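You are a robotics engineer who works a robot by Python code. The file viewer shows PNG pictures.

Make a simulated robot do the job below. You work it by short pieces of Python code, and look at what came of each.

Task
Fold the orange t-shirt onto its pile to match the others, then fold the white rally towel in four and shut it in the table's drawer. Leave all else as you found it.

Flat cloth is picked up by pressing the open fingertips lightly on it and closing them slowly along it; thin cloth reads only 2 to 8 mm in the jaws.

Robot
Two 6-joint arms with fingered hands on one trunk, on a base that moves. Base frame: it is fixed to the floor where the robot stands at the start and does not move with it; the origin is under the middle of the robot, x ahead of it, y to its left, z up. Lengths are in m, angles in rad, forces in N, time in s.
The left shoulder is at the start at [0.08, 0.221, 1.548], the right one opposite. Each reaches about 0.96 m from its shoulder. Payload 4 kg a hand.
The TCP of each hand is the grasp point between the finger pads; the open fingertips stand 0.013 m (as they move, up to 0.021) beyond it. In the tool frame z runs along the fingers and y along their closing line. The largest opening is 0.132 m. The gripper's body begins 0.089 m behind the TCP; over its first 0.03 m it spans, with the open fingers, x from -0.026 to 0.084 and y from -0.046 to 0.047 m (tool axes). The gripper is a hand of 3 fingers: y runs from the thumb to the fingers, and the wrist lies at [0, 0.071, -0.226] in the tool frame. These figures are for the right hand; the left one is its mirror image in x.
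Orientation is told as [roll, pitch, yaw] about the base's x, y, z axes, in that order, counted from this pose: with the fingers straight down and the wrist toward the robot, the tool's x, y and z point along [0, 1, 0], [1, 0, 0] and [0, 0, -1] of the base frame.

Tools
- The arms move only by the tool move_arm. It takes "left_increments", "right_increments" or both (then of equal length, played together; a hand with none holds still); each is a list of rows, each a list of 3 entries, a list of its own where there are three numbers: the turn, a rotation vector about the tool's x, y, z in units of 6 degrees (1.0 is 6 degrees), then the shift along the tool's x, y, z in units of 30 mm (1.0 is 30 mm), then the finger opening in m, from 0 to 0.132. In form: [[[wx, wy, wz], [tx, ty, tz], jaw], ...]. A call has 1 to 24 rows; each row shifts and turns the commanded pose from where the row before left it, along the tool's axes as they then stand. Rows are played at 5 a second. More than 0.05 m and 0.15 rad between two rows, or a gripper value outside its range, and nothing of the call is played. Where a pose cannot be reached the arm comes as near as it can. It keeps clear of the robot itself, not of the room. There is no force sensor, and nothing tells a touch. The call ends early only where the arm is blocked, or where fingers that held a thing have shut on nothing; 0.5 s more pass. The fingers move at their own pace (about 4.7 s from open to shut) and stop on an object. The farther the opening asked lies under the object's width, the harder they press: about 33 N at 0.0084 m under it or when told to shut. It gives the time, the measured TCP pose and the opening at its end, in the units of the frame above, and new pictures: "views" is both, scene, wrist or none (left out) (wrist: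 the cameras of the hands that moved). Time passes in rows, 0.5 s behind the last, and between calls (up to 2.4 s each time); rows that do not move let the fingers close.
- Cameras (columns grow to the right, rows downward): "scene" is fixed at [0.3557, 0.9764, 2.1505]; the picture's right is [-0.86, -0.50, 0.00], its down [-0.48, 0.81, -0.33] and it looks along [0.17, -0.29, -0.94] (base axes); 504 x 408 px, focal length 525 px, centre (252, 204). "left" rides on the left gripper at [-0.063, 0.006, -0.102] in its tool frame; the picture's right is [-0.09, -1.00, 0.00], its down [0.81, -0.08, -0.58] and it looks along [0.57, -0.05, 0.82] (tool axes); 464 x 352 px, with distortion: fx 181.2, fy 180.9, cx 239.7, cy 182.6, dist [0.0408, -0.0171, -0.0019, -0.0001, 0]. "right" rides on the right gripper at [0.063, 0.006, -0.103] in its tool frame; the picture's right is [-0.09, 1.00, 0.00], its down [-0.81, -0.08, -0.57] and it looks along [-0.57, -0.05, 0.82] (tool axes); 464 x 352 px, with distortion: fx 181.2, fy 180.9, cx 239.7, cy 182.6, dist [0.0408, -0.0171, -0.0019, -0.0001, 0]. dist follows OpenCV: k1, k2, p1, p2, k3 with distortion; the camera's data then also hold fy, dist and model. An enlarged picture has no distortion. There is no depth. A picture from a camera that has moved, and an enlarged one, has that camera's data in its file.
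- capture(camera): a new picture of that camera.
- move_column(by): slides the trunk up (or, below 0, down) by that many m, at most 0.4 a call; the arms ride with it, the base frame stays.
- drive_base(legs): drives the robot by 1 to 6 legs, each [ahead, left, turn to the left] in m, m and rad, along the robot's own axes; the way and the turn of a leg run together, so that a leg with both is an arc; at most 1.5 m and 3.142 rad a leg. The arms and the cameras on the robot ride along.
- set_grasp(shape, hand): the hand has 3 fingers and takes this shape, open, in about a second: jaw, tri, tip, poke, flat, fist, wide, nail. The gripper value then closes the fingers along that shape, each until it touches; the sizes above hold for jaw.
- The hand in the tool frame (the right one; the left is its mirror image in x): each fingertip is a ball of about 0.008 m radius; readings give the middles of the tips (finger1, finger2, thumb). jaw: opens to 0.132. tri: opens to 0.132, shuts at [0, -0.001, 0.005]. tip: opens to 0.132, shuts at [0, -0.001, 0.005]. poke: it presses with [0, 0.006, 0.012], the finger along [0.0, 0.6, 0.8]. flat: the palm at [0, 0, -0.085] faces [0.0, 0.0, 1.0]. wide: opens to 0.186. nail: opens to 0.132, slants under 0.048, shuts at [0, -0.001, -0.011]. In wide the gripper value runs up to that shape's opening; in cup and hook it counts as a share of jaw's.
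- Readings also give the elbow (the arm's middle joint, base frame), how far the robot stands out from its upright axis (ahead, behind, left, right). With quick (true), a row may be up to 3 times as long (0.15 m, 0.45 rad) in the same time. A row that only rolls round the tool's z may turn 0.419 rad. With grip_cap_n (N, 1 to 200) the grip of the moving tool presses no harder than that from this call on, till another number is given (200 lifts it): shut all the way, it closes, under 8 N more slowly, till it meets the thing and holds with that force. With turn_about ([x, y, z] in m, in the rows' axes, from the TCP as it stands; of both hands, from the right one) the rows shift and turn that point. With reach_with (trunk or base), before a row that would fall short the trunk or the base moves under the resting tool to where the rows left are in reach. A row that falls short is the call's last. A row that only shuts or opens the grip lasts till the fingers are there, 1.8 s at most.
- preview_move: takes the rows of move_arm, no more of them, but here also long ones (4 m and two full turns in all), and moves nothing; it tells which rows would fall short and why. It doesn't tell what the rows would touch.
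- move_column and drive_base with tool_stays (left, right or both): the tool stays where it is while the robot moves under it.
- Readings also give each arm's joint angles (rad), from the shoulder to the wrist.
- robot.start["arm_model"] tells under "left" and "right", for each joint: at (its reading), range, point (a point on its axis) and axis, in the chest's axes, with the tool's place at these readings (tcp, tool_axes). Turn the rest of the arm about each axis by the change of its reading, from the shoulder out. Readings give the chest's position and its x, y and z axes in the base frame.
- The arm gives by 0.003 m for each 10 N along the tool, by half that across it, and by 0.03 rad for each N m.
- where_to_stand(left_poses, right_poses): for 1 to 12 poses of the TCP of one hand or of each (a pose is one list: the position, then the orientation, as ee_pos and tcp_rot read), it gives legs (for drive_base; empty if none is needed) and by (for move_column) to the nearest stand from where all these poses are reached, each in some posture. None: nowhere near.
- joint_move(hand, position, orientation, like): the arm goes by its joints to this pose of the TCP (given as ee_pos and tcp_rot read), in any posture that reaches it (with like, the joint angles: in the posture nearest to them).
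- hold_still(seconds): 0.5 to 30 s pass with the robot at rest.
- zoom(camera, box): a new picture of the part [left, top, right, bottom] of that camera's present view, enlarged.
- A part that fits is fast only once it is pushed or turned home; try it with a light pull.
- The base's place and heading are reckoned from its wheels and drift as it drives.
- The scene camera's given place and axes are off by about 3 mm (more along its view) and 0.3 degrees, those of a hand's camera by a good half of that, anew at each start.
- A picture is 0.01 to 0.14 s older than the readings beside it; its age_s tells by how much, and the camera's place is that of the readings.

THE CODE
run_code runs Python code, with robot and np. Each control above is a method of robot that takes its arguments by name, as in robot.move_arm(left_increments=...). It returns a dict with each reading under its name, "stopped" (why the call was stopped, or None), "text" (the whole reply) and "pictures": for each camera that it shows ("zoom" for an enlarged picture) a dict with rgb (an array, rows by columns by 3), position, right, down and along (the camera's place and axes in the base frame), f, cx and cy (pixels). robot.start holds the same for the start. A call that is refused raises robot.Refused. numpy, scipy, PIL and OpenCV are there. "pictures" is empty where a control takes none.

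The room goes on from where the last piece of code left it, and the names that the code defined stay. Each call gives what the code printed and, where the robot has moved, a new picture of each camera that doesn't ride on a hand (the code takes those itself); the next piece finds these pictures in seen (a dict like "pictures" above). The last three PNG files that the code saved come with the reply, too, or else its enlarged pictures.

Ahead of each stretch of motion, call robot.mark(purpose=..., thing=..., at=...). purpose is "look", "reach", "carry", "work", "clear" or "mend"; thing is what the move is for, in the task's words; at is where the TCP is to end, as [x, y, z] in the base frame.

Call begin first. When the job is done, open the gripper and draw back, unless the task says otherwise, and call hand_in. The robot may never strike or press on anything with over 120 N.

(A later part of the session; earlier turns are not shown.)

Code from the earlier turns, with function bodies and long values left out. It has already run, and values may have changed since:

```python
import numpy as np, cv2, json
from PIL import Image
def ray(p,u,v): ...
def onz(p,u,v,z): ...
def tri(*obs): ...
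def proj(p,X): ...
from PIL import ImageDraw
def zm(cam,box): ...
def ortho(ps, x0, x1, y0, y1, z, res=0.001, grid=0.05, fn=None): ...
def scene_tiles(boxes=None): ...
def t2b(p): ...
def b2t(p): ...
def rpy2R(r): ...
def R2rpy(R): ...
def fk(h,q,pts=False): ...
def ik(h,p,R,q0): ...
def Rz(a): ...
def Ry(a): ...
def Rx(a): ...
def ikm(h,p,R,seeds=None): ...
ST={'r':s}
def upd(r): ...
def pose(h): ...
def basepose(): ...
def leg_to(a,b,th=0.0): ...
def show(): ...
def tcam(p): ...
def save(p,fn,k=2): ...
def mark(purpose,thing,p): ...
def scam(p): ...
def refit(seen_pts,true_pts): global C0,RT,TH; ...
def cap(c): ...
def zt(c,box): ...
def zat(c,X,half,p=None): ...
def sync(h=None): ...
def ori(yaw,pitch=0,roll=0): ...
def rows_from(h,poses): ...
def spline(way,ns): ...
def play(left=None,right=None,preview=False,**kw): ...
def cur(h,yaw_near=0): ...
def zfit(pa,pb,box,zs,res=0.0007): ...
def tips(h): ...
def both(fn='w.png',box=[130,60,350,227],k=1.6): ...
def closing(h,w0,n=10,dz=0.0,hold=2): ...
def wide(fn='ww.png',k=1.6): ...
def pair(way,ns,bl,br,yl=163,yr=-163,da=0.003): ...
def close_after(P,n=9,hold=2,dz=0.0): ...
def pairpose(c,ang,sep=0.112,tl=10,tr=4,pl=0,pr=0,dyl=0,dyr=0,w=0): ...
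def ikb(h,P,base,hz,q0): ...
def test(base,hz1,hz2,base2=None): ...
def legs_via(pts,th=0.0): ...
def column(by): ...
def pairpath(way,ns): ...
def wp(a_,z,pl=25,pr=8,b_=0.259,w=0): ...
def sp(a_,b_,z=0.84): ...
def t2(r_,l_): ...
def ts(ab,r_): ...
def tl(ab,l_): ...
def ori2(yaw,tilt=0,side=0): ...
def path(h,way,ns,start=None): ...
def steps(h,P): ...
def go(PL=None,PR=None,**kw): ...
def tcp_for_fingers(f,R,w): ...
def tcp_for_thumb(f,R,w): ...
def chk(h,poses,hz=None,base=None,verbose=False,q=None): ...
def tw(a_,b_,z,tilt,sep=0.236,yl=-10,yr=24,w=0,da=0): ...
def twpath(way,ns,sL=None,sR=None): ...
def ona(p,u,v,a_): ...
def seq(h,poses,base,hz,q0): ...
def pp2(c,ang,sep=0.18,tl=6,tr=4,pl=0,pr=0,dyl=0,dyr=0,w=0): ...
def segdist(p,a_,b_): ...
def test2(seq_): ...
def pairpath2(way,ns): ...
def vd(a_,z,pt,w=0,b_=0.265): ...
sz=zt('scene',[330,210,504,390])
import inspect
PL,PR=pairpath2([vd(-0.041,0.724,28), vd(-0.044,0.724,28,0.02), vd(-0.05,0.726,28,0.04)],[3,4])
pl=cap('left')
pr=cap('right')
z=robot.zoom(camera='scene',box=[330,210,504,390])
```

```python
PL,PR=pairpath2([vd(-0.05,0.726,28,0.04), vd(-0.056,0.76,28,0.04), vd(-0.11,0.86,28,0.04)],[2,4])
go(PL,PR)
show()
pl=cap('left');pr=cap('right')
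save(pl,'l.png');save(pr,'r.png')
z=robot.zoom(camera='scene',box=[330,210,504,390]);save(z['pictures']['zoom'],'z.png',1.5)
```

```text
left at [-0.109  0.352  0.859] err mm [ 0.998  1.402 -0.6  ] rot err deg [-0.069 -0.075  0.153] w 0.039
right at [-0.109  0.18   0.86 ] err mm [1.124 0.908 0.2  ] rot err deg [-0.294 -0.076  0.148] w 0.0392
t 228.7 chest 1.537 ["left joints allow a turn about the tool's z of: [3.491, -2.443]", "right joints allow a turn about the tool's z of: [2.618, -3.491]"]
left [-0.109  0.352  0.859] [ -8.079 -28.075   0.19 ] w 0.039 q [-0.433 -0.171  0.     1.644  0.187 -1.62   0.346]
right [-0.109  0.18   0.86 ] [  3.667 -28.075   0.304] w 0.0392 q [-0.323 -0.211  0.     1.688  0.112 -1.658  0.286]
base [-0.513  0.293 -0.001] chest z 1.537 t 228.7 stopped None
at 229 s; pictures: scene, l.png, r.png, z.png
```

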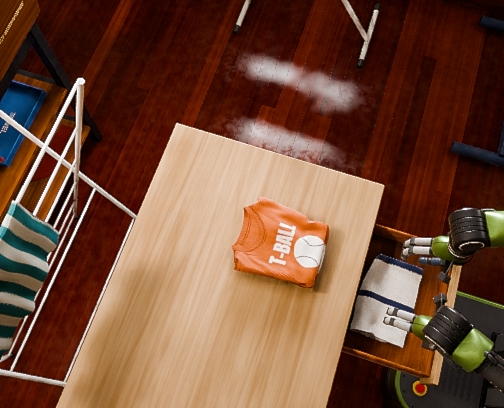

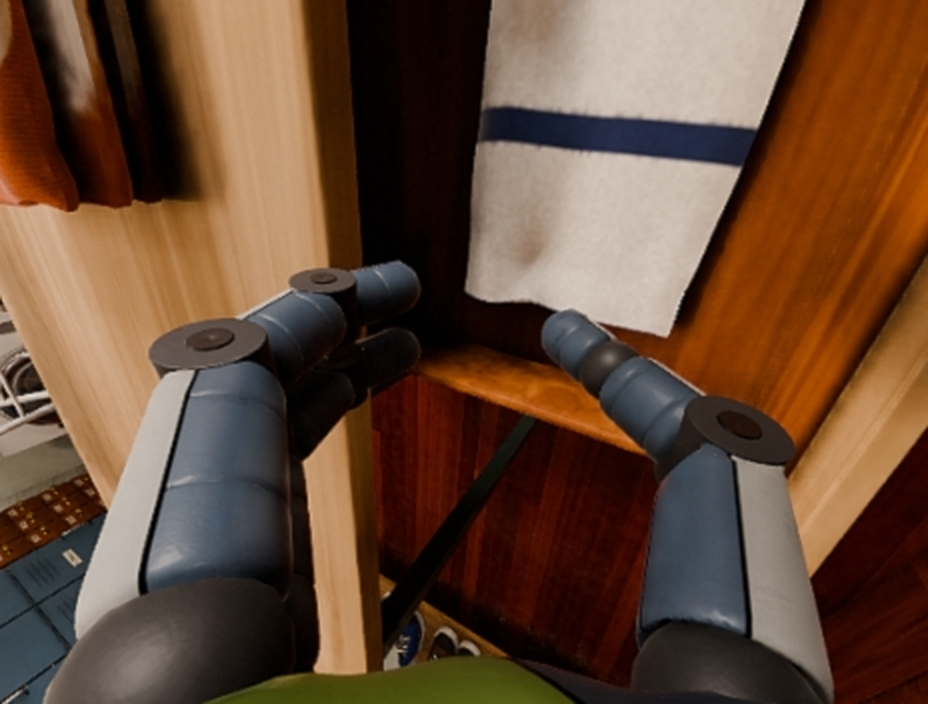

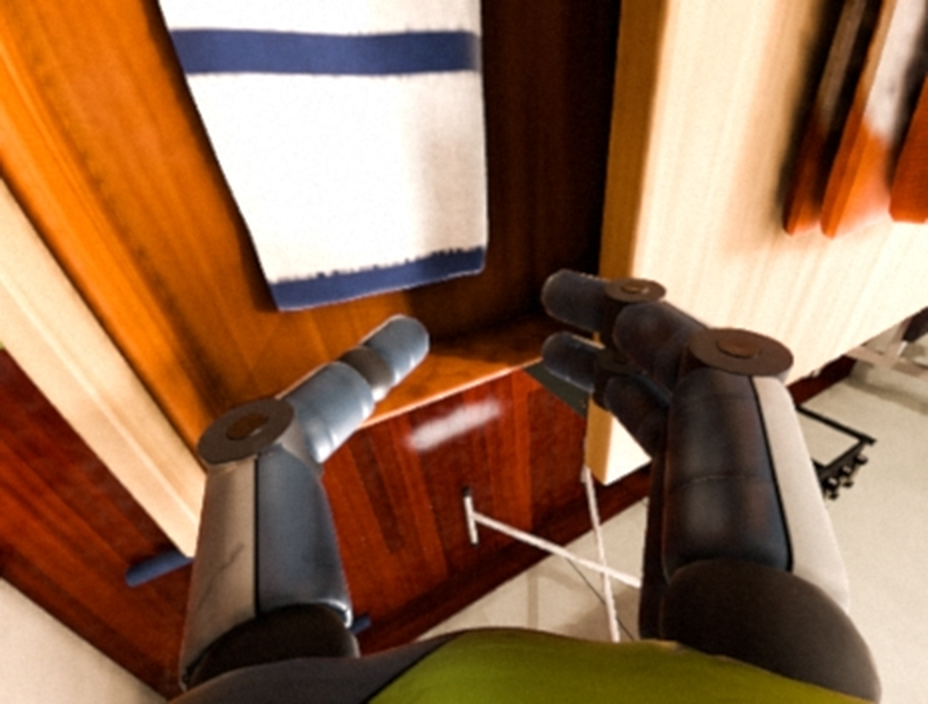

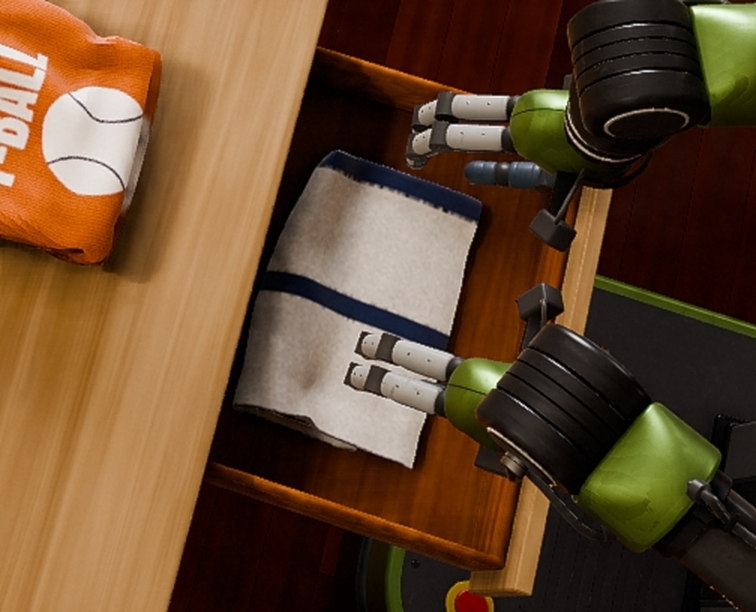

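```python
zs=zt('scene',[345,305,415,360]);save(zs,'z1.png',2)
zs2=zt('scene',[340,245,440,355]);save(zs2,'z2.png',2)
zl=zt('left',[220,100,360,200]);save(zl,'z3.png',2)
```

```text
at 229 s; pictures: z1.png, z2.png, z3.png
```

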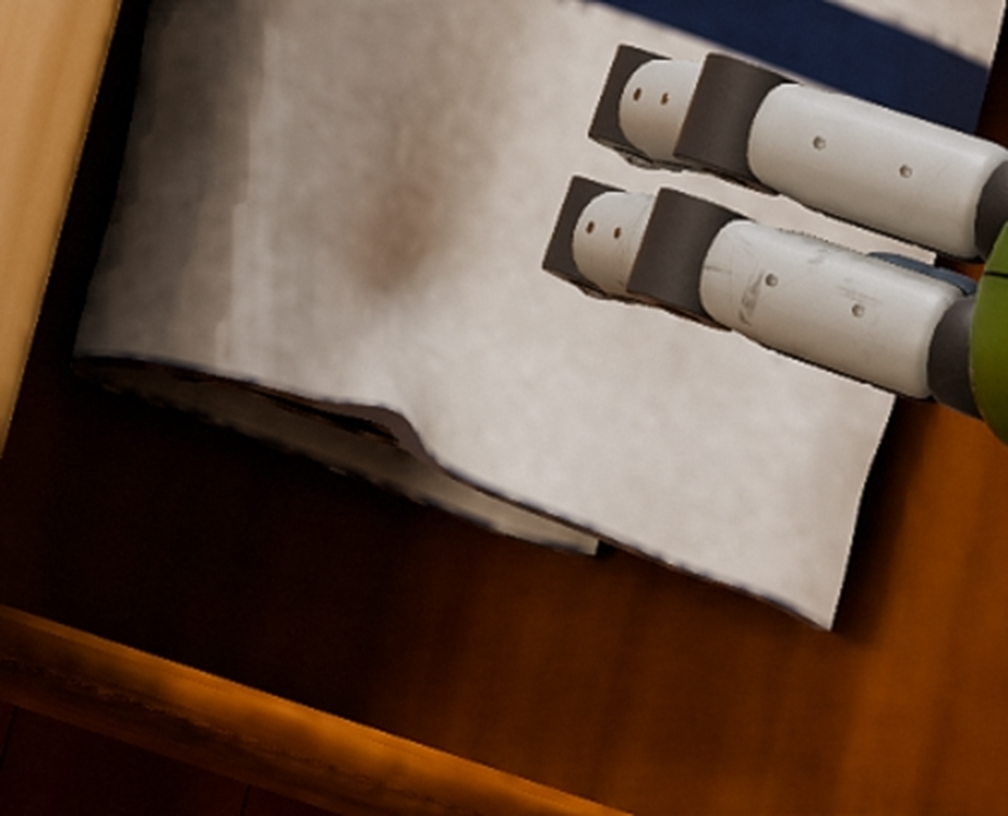

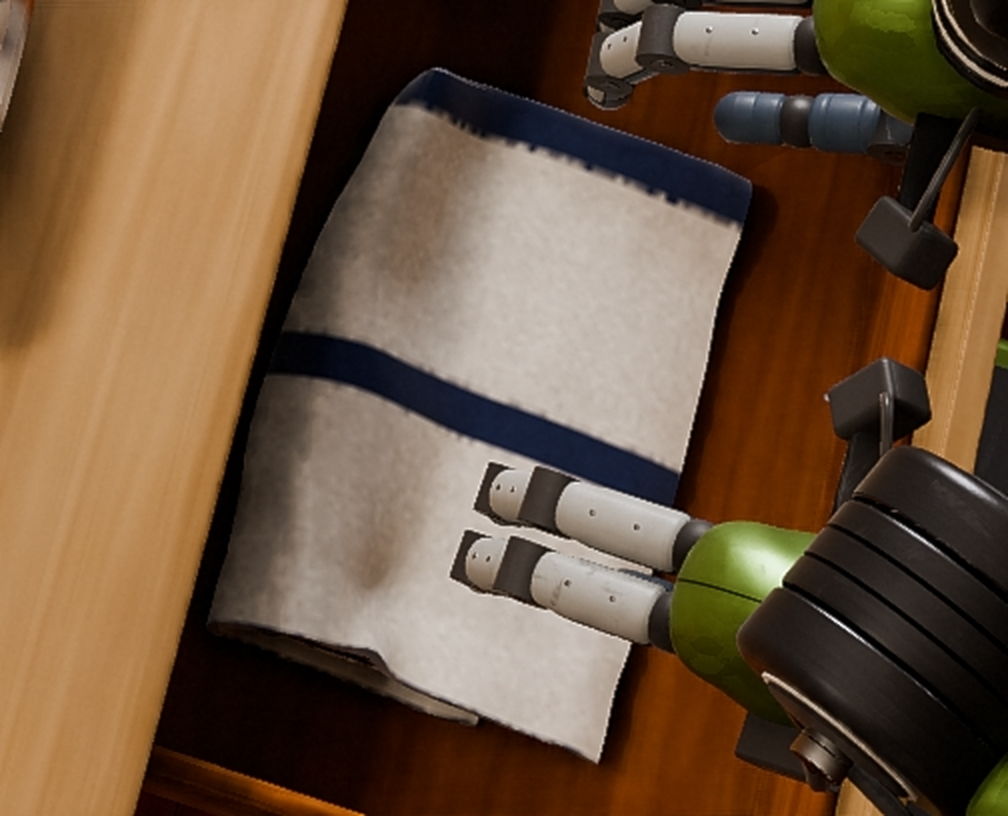

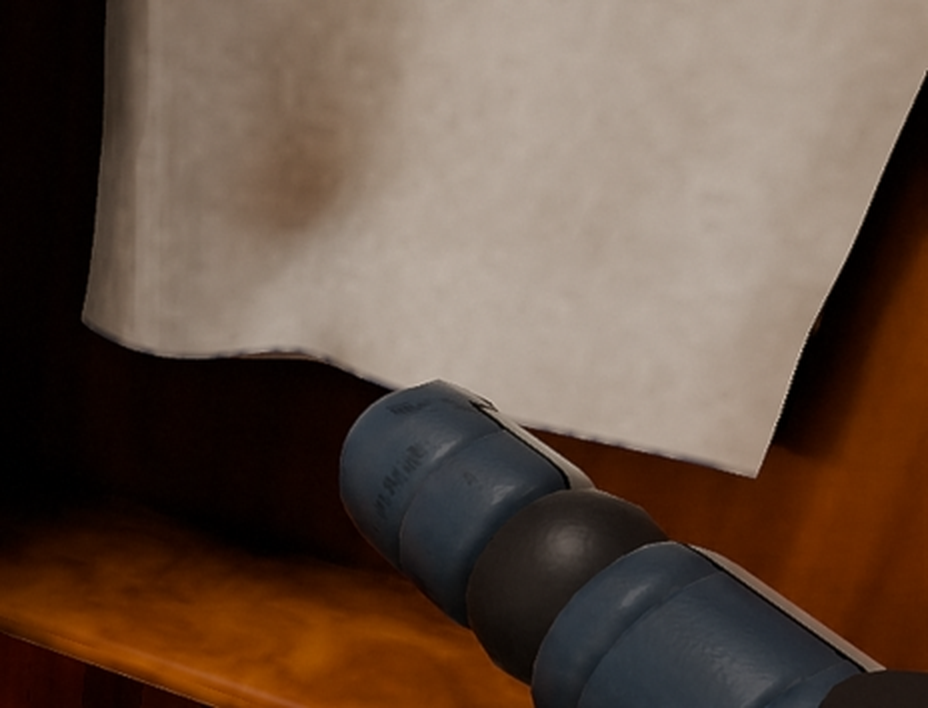

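```python
for n,(u,v),z in [('top near-left',(831,629),0.697),('lower near-left',(597,554),0.696),('fold left',(75,357),0.705),('bump',(395,410),0.715)]:
    print(n,onz(zs,u/2,v/2,z))
for n,(u,v),z in [('top near-right',(751,184),0.697),('fold right',(437,69),0.705),('fold mid',(280,335),0.71),('near mid',(682,474),0.697)]:
    print(n,onz(zs2,u/2,v/2,z))
print(tri((zs,831/2,629/2),(zl,756/2,476/2)))
print(tri((zs,75/2,357/2),(zl,83/2,320/2)))
print(tri((zs,395/2,410/2),(zl,310/2,350/2)))
pl=cap('left');pr=cap('right')
print(tri((zs2,751/2,184/2),(pr,279/2,309/2)))
print(tri((zs2,437/2,69/2),(pr,484/2,270/2)))
print(tri((pl,478/2,140/2),(pr,476/2,70/2),(zs2,268/2,373/2)))
print(tri((pl,482/2,108/2),(pr,478/2,33/2)),tri((pl,482/2,108/2),(pr,478/2,70/2)),tri((pl,478/2,140/2),(pr,476/2,33/2)))
ortho([zs2],-0.2,0.03,0.1,0.43,0.70,res=0.0004,grid=0.02,fn='o.png')
```

```text
top near-left [-0.172  0.384  0.697]
lower near-left [-0.127  0.384  0.696]
fold left [-0.024  0.381  0.705]
bump [-0.082  0.373  0.715]
top near-right [-0.179  0.158  0.697]
fold right [-0.054  0.154  0.705]
fold mid [-0.022  0.272  0.71 ]
near mid [-0.178  0.273  0.697]
(array([-0.17 ,  0.384,  0.702]), [0.00015391144426950344, 0.00015391144426952567])
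(array([-0.023,  0.382,  0.713]), [0.00031504340326080933, 0.00031504340326080836])
(array([-0.081,  0.374,  0.72 ]), [0.00014655691012732894, 0.00014655691012725044])
(array([-0.169,  0.17 ,  0.738]), [0.0008734313269602285, 0.0008734313269601982])
(array([-0.047,  0.167,  0.748]), [0.000448867488281799, 0.00044886748828175865])
(array([-0.02 ,  0.28 ,  0.701]), [0.0017756319956820298, 0.0066320752945573415, 0.0061915434082122555])
(array([-0.057,  0.275,  0.775]), [0.0015384102696549733, 0.001538410269654977]) (array([-0.036,  0.269,  0.735]), [0.001179161777766118, 0.001179161777766163]) (array([-0.034,  0.284,  0.733]), [0.0008973590587720403, 0.0008973590587719391])
at 229 s; pictures: o.png
```

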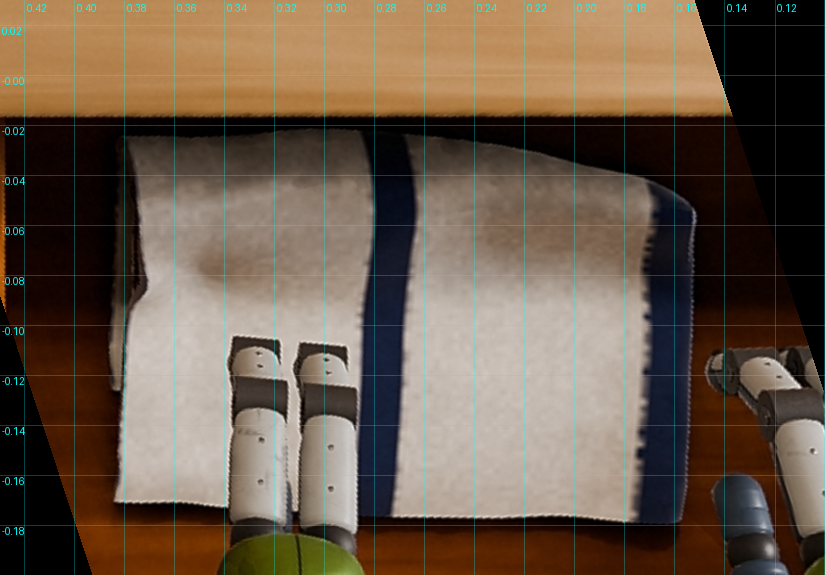

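```python
zr=zt('right',[110,80,270,200]);save(zr,'z1.png',2)
zs3=zt('scene',[365,245,430,297]);save(zs3,'z2.png',2)
zr2=zt('right',[70,0,270,150]);save(zr2,'z3.png',2)
print(zs3['position'],zr['position'],pl['position'])
```

```text
[0.179 0.61  2.151] [-0.154  0.237  0.957] [-0.156  0.304  0.96 ]
at 229 s; pictures: z1.png, z2.png, z3.png
```

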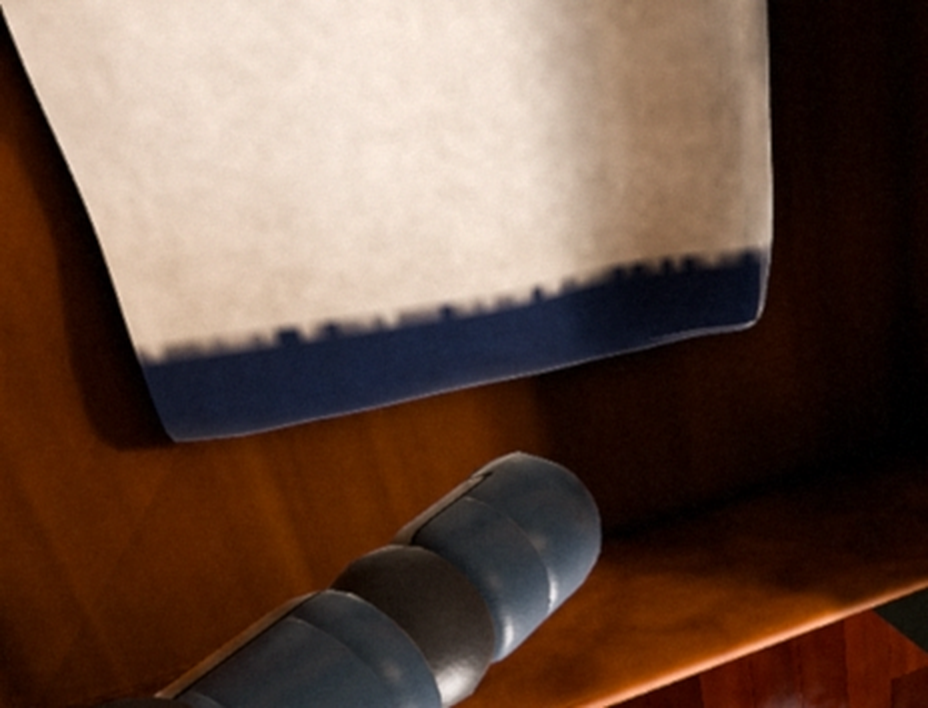

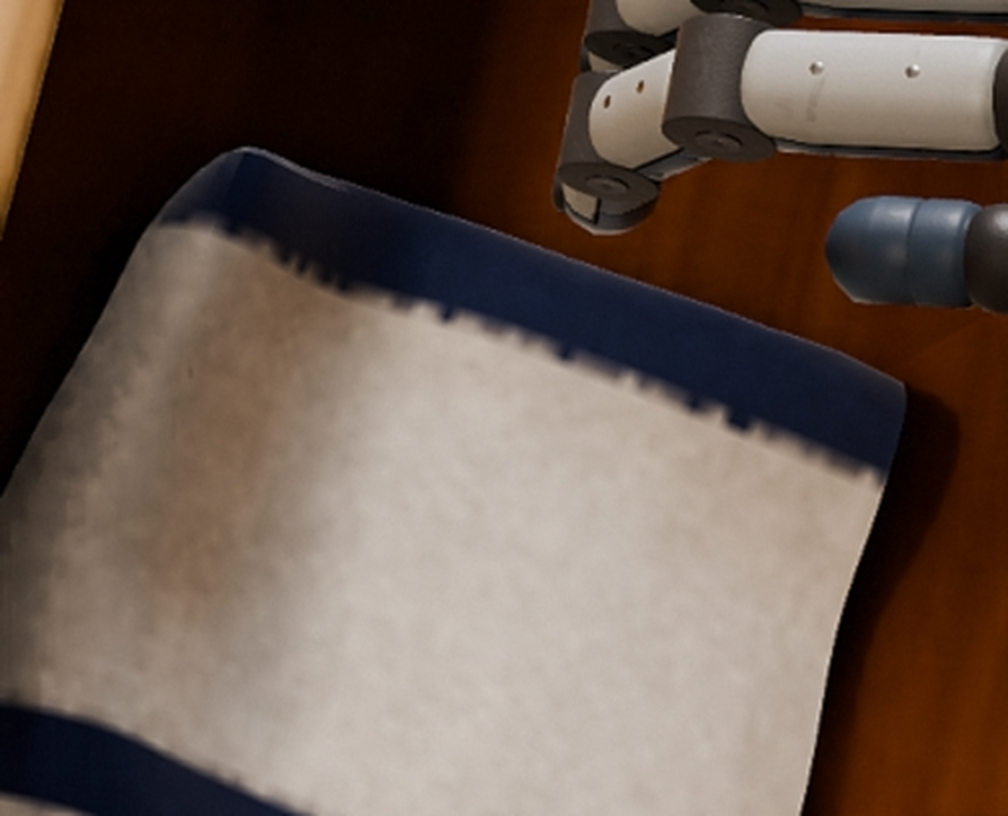

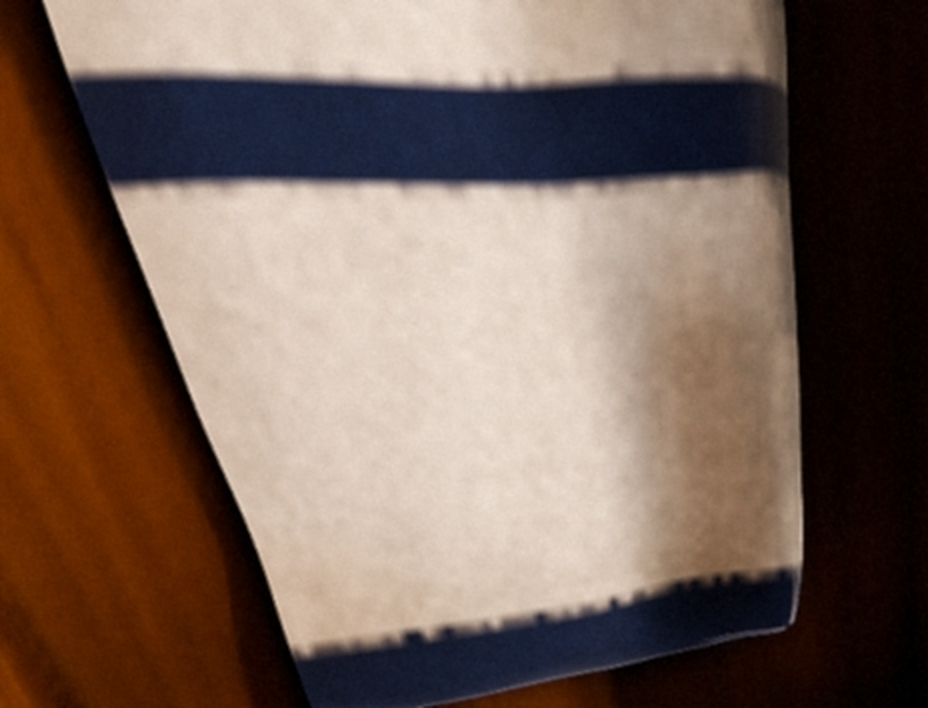

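```python
for n,(u,v),(u2,v2) in [('corner',(174,440),(905,384)),('stripe near end',(141,360),(885,482)),('notch1',(290,331),(740,427)),('notch2',(446,308),(567,355)),('notch3',(540,290),(447,318)),('tip',(757,322),(247,148))]:
    print(n,tri((zr,u/2,v/2),(zs3,u2/2,v2/2)))
print('stripe near',tri((zr2,70/2,78/2),(zs2,675/2,505/2)),tri((zr2,110/2,183/2),(zs2,682/2,474/2)))
```

```text
corner (array([-0.168,  0.17 ,  0.742]), [0.0007003455595707411, 0.0007003455595707781])
stripe near end (array([-0.169,  0.185,  0.736]), [0.002035333090184591, 0.0020353330901844743])
notch1 (array([-0.143,  0.185,  0.738]), [0.0014065494601774018, 0.001406549460177307])
notch2 (array([-0.112,  0.181,  0.733]), [0.0006907189901323874, 0.0006907189901324287])
notch3 (array([-0.091,  0.18 ,  0.73 ]), [0.0008756318073239417, 0.0008756318073239698])
tip (array([-0.048,  0.166,  0.746]), [0.00027720802079251363, 0.0002772080207924543])
stripe near (array([-0.171,  0.288,  0.715]), [0.002096805682443962, 0.00209680568244395]) (array([-0.173,  0.274,  0.708]), [0.0027517183979683807, 0.002751718397968378])
at 229 s; pictures: none, as the robot has not moved
```

```python
zl2=zt('left',[220,20,420,170]);save(zl2,'z3.png',2)
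def overlay(p,lines,fn,k=2):
    I=Image.fromarray(p['rgb']).resize((p['rgb'].shape[1]*k,p['rgb'].shape[0]*k),Image.LANCZOS);d=ImageDraw.Draw(I)
    for A,B in lines:
        P=np.linspace(A,B,40);uv=proj(p,P)*k
        d.line([tuple(x) for x in uv],fill=(0,255,0),width=1)
    I.save(fn)
L=[([0,0.0,0.82],[0,0.45,0.82]),([0,0.0,0.795],[0,0.45,0.795]),([-0.229,0.098,0.692],[0.05,0.098,0.692]),([-0.229,0.433,0.692],[0.05,0.433,0.692]),([-0.229,0.098,0.692],[-0.229,0.433,0.692])]
overlay(pr,L,'z1.png');overlay(pl,L,'z2.png')
```

```text
at 229 s; pictures: z3.png, z1.png, z2.png
```

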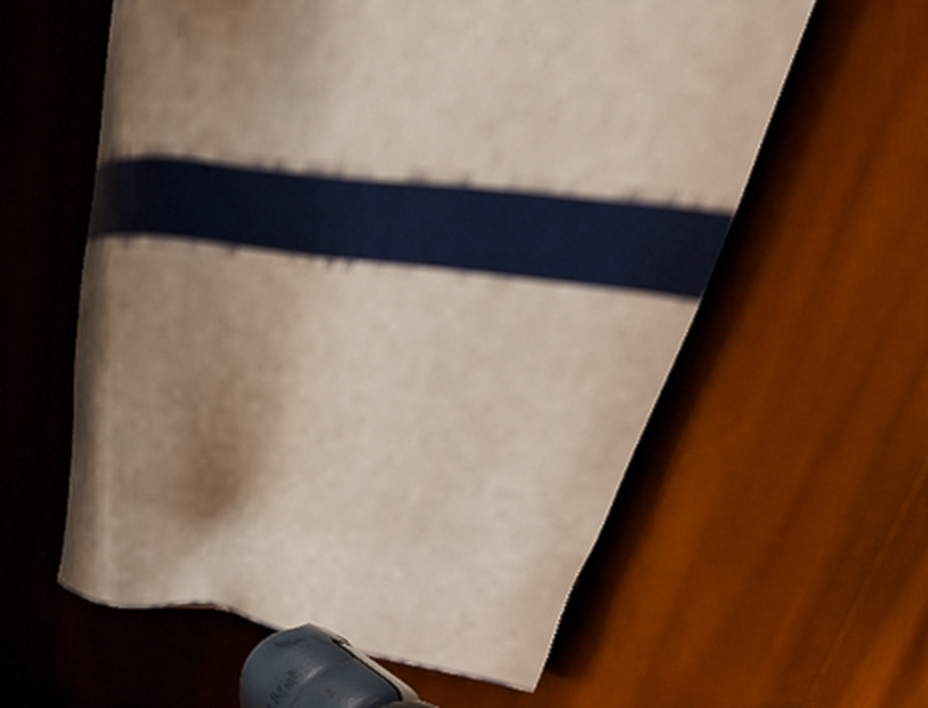

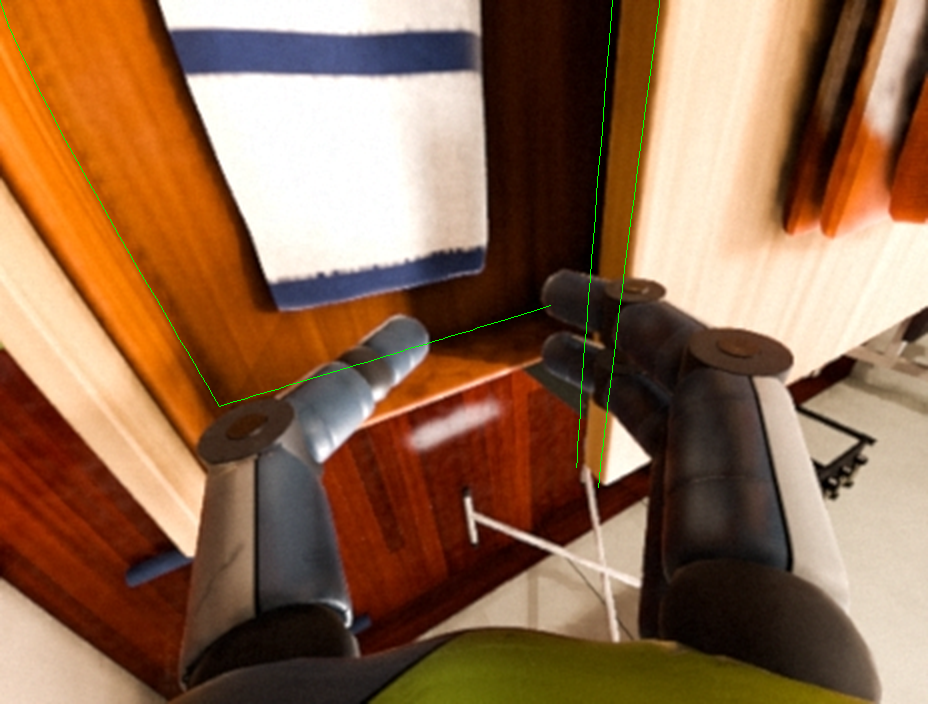

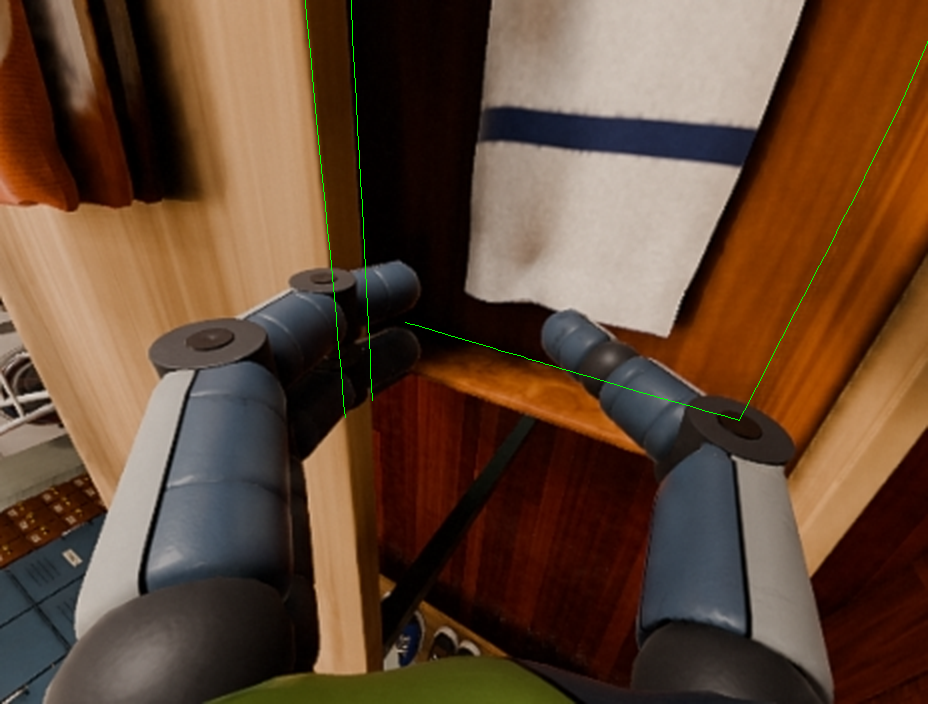

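```python
zs4=zt('scene',[350,275,420,331]);save(zs4,'z1.png',2)
A=tri((zl2,733/2,215/2),(zs2,682/2,474/2));B=tri((zl2,702/2,298/2),(zs2,675/2,505/2));print(A,B)
print(tri((zl2,733/2,215/2),(zr2,110/2,183/2)),tri((zl2,702/2,298/2),(zr2,70/2,78/2)))
for X,(u,v) in ((A[0],(110,183)),(B[0],(70,78))):
    print(onz(zr2,u/2,v/2,X[2])-X)
```

```text
(array([-0.177,  0.271,  0.696]), [0.0017972363270538033, 0.0017972363270536992]) (array([-0.176,  0.287,  0.706]), [0.0001829588411712565, 0.0001829588411712691])
(array([-0.172,  0.272,  0.716]), [0.0024942676859696735, 0.002494267685969668]) (array([-0.172,  0.287,  0.716]), [0.0025589518879143335, 0.002558951887914387])
[0.006 0.004 0.   ]
[0.005 0.002 0.   ]
at 229 s; pictures: z1.png
```

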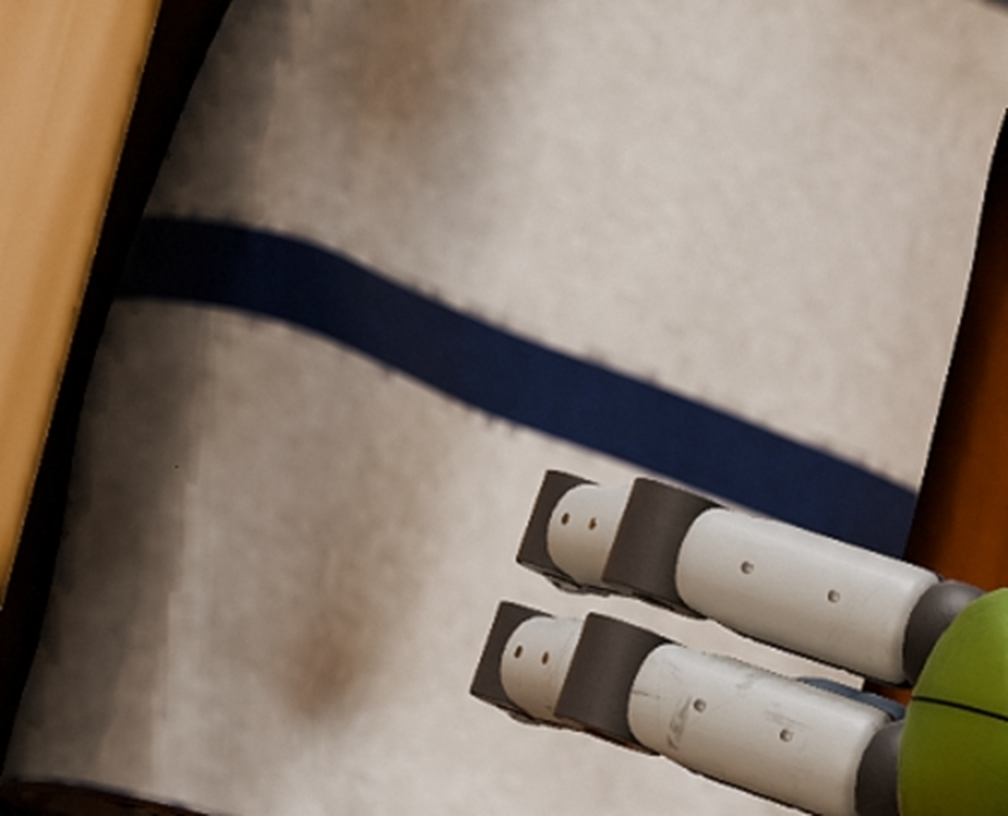

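```python
def vs(a_,z,pt=16,w=0):return [a_,0.262,z,-90,0.168,3,6,pt,pt,0,0,w]
way=[vd(-0.11,0.86,28,0.04),vs(-0.108,0.77,20,0.012),vs(-0.103,0.732,16,0),vs(-0.101,0.7185,16,0),vs(-0.08,0.718,16,0)]
PL,PR=pairpath2(way,[4,3,3,5])
chk('left',PL);chk('right',PR)
print(PL[-1][0],PR[-1][0])
mark('mend','white rally towel',PR[-1][0])
go(PL,PR)
show()
zs=zt('scene',[345,305,415,360]);save(zs,'z1.png',2)
zs2=zt('scene',[340,245,440,355]);save(zs2,'z2.png',2)
pl=cap('left');pr=cap('right')
save(np.hstack([pl['rgb'],pr['rgb']]),'z3.png',1.6)
```

```text
left hz None max err 0.0000 min margin 0.41 last q [-0.405  0.292  0.     0.633  0.206 -1.308  0.283]
right hz None max err 0.0000 min margin 0.38 last q [-0.225  0.197  0.     0.773  0.175 -1.37   0.11 ]
[-0.08   0.346  0.718] [-0.08   0.178  0.718]
left at [-0.08   0.347  0.718] err mm [ 0.251  1.454 -0.4  ] rot err deg [0.02  0.186 0.081] w 0.0
right at [-0.079  0.179  0.718] err mm [ 1.012  0.688 -0.3  ] rot err deg [ 0.071  0.072 -0.191] w 0.0
t 232.1 chest 1.5371 ["left joints allow a turn about the tool's z of: [3.491, -2.443]", "right joints allow a turn about the tool's z of: [2.618, -3.142]"]
left [-0.08   0.347  0.718] [ -2.979 -15.814   0.075] w 0.0 q [-0.407  0.269  0.     0.674  0.204 -1.325  0.291]
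right [-0.079  0.179  0.718] [  6.073 -15.928  -0.211] w 0.0 q [-0.227  0.182  0.     0.801  0.176 -1.381  0.113]
base [-0.513  0.293 -0.001] chest z 1.5371 t 232.1 stopped None
at 232 s; pictures: scene, z1.png, z2.png, z3.png
```

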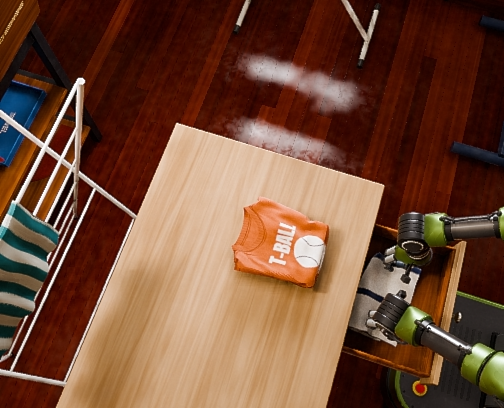

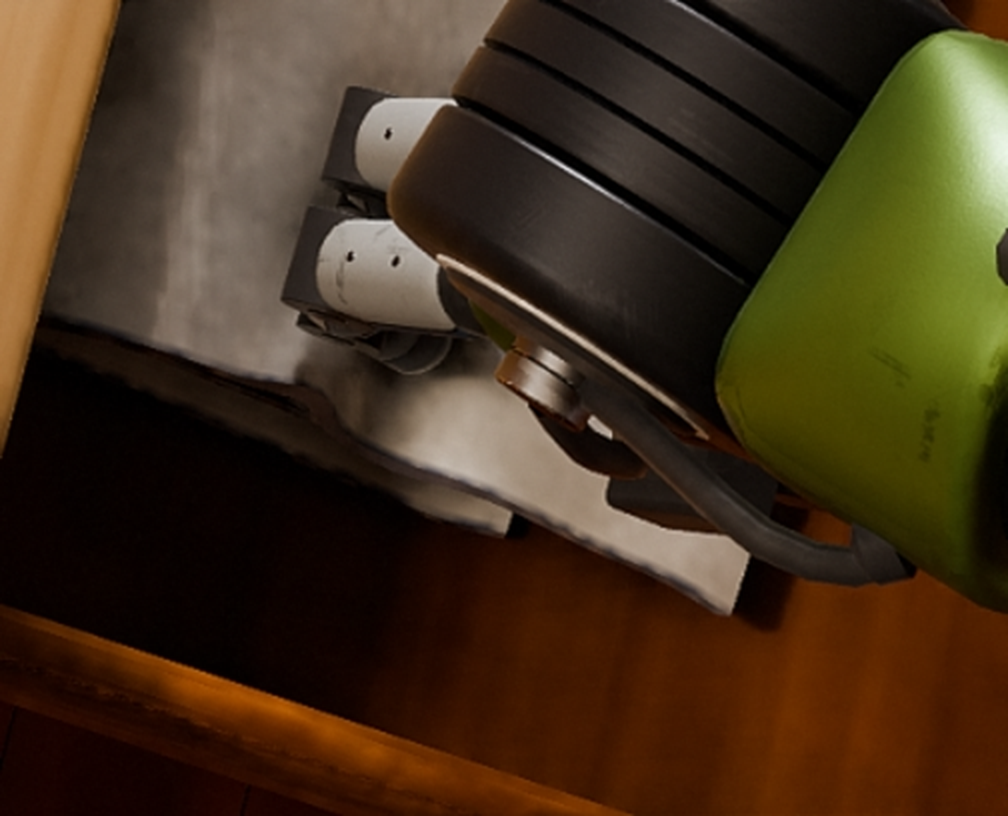

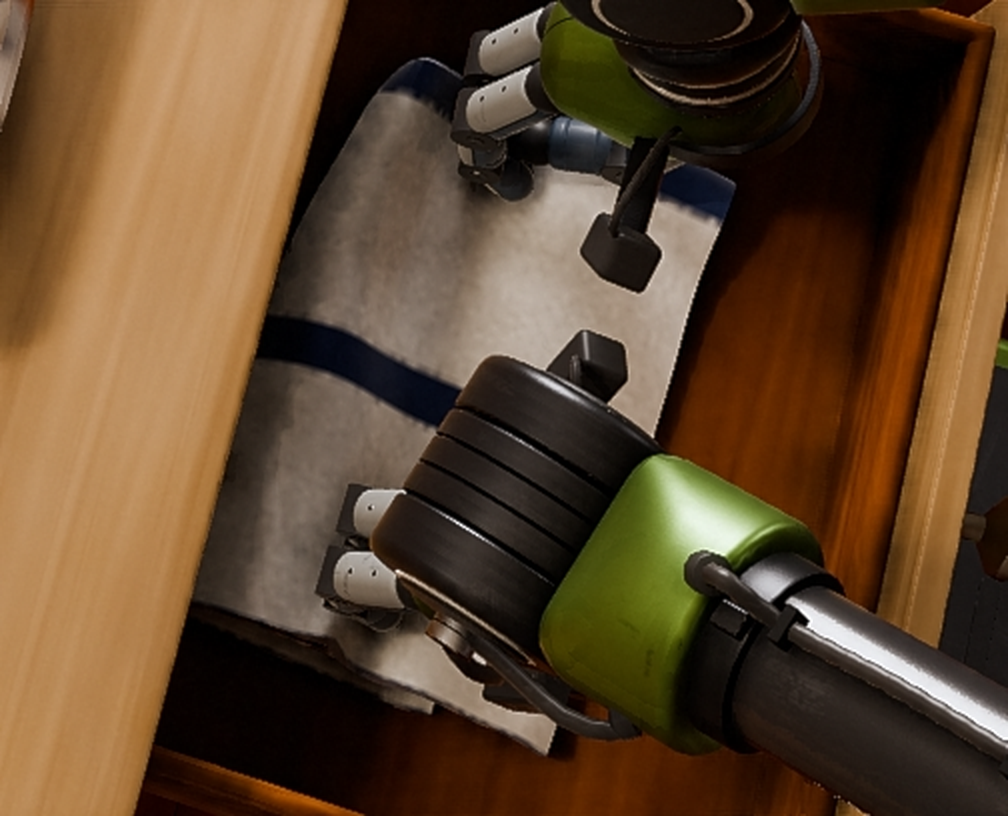

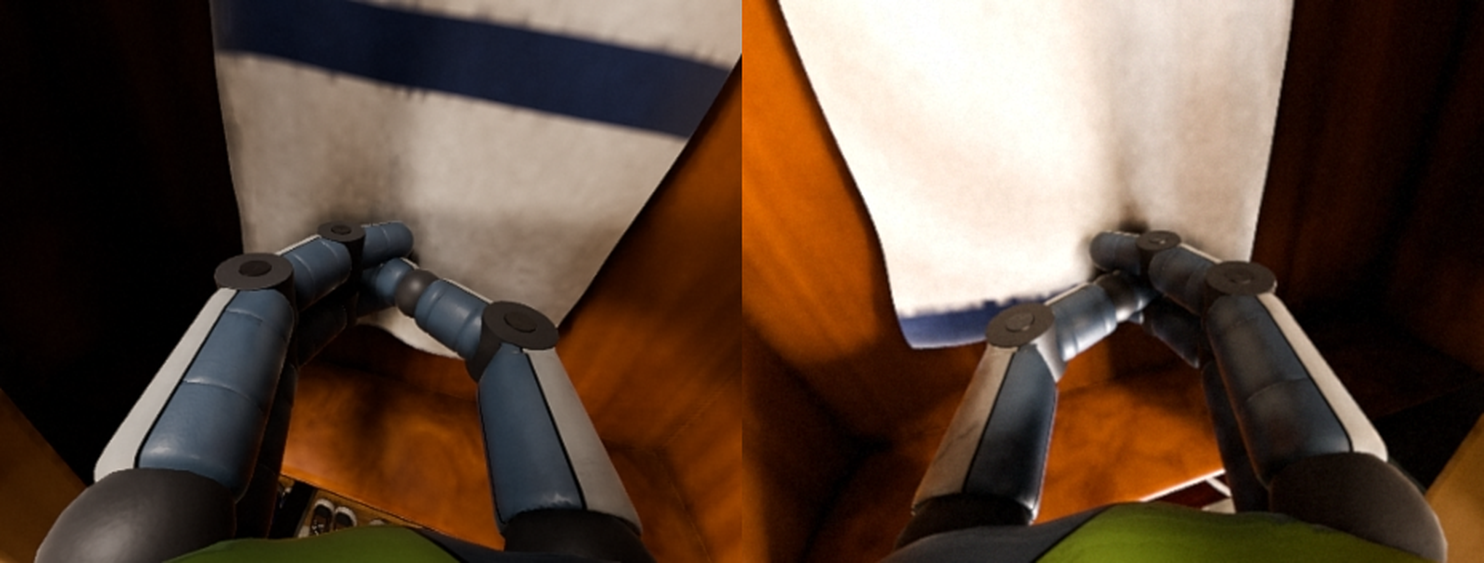

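```python
import linecache
ks=[k for k in linecache.cache if not k.startswith('/usr') and 'site-packages' not in k and 'lib/python' not in k]
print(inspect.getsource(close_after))
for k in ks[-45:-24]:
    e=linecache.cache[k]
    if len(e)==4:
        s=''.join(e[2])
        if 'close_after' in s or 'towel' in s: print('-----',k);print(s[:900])
for n,(u,v),z in [('top near-left',(731,614),0.702),('lower near-left',(507,537),0.696)]:
    print(n,onz(zs,u/2,v/2,z))
for n,(u,v),z in [('top near-right',(735,184),0.712),('fold right',(420,58),0.735)]:
    print(n,onz(zs2,u/2,v/2,z))
print(robot.start['arm_model']['left'].keys() if isinstance(robot.start['arm_model']['left'],dict) else robot.start['arm_model']['left'])
print(ST['r']['text'])
```

```text
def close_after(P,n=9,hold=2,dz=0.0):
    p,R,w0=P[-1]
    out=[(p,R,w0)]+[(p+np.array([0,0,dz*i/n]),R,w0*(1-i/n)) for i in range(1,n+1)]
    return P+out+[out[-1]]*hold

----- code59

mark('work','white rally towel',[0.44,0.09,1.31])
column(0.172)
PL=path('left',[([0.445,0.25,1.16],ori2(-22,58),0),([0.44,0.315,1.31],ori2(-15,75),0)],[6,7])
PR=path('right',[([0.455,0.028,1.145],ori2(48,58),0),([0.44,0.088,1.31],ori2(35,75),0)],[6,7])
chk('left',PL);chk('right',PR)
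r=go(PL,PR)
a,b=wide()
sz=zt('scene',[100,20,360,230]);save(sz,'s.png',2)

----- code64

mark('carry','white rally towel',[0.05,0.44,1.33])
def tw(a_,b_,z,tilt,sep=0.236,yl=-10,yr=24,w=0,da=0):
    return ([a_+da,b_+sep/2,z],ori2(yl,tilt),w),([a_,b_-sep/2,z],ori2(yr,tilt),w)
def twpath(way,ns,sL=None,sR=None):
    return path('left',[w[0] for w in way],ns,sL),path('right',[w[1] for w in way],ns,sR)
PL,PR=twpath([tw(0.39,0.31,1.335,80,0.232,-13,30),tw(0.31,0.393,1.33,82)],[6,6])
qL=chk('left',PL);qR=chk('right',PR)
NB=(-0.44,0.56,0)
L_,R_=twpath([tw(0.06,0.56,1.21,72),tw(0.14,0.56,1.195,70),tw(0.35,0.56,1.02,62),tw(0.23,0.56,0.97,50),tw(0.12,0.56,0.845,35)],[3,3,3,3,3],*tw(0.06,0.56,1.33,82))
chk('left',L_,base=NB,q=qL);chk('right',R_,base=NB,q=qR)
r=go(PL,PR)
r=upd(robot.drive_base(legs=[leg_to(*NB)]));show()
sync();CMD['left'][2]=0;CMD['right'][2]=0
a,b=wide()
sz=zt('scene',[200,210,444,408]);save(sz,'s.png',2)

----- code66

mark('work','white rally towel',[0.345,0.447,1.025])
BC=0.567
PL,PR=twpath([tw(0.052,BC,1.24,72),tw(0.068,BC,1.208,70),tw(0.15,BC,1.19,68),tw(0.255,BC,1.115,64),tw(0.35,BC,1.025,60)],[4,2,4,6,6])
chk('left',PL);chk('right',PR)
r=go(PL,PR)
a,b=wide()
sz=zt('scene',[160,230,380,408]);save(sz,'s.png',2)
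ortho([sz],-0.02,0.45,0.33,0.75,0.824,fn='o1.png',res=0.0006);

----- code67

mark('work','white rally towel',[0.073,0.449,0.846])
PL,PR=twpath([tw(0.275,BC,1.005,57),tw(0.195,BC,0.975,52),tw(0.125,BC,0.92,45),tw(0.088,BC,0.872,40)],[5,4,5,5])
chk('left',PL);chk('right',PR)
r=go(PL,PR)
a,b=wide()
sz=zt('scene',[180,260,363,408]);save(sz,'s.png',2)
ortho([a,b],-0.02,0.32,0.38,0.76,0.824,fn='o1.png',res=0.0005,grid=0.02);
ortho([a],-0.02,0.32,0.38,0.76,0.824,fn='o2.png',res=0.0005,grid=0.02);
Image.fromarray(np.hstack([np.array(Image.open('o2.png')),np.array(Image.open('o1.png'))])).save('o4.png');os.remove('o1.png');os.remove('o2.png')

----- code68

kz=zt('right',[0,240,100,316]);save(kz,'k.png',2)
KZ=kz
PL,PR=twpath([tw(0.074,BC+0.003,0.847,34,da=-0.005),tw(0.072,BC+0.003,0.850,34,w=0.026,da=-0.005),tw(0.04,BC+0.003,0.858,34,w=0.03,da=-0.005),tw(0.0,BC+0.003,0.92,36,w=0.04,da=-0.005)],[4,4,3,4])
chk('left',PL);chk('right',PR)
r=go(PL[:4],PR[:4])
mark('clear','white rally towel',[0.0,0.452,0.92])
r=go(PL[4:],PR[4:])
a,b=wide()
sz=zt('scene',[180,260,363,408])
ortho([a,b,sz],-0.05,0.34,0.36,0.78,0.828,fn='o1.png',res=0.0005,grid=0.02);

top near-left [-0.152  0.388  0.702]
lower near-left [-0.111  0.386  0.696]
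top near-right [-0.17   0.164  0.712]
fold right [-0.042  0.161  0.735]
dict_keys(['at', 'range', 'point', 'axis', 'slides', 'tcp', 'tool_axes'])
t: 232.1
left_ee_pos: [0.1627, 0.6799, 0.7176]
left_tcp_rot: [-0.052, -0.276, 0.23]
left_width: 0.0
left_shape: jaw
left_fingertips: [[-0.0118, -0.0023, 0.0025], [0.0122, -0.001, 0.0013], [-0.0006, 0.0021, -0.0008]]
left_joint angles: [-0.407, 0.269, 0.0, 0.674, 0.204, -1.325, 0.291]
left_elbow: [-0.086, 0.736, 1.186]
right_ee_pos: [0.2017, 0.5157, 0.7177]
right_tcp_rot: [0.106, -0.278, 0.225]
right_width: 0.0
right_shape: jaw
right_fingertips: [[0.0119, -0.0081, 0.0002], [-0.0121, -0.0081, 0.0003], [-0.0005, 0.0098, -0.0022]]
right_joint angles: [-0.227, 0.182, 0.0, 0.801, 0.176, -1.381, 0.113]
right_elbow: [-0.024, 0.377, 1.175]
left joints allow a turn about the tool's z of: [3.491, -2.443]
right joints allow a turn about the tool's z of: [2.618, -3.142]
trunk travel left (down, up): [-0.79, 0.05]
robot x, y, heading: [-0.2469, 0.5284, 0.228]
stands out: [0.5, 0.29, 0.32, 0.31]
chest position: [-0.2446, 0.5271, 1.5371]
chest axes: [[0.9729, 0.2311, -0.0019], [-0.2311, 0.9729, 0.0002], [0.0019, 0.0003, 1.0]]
at 232 s; pictures: none, as the robot has not moved
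```

```python
for (u,v),z in [((735,184),0.712),((718,235),0.71),((700,285),0.708),((662,432),0.703),((548,755),0.702)]:print(onz(zs2,u/2,v/2,z))
def vq(aL,aR,z,pt,w=0,bL=0.351,bR=0.185,tl=3,tr=5,dy=0):
    c=[(aL+aR)/2,(bL+bR)/2,z];ang=-90-np.degrees(np.arctan2(aL-aR,bL-bR))
    return c+[ang,float(np.hypot(aL-aR,bL-bR)),tl,tr,pt,pt,dy,dy,w]
PL,PR=pairpath2([vq(-0.116,-0.128,0.735,5,0.05)]*2,[1]);print(PL[-1][0],PR[-1][0],PL[-1][1][:,1],PR[-1][1][:,1])
way=[vs(-0.08,0.718,16,0),vq(-0.086,-0.088,0.738,14,0.006,0.347,0.179,3,6),vq(-0.108,-0.117,0.742,8,0.03),vq(-0.116,-0.128,0.733,5,0.05)]
PL,PR=pairpath2(way,[3,4,4])
chk('left',PL);chk('right',PR)
mark('mend','white rally towel',[-0.128,0.185,0.712])
go(PL,PR)
print(tips('left'),tips('right'))
zs2=zt('scene',[340,245,440,355]);save(zs2,'z2.png',2)
pl=cap('left');pr=cap('right')
save(np.hstack([pl['rgb'],pr['rgb']]),'z3.png',1.6)
```

```text
[-0.17   0.164  0.712]
[-0.168  0.185  0.71 ]
[-0.166  0.205  0.708]
[-0.166  0.261  0.703]
[-0.153  0.387  0.702]
[-0.116  0.351  0.735] [-0.128  0.185  0.735] [ 0.994 -0.072  0.087] [ 0.994 -0.072  0.087]
left hz None max err 0.0000 min margin 0.44 last q [-0.393  0.285  0.     0.682  0.22  -1.547  0.224]
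right hz None max err 0.0000 min margin 0.40 last q [-0.248  0.154  0.     0.871  0.249 -1.595  0.223]
left at [-0.115  0.352  0.732] err mm [ 1.025  1.265 -0.7  ] rot err deg [-0.084  0.136  0.019] w 0.0502
right at [-0.127  0.186  0.733] err mm [1.348 1.086 0.1  ] rot err deg [-0.031 -0.212 -0.089] w 0.052
t 234.8 chest 1.537 ["left joints allow a turn about the tool's z of: [3.316, -2.443]", "right joints allow a turn about the tool's z of: [2.443, -3.316]"]
[[-0.083  0.338  0.731]
 [-0.081  0.362  0.729]
 [-0.149  0.355  0.725]] [[-0.091  0.196  0.731]
 [-0.093  0.172  0.729]
 [-0.162  0.189  0.726]]
at 235 s; pictures: scene, z2.png, z3.png
```

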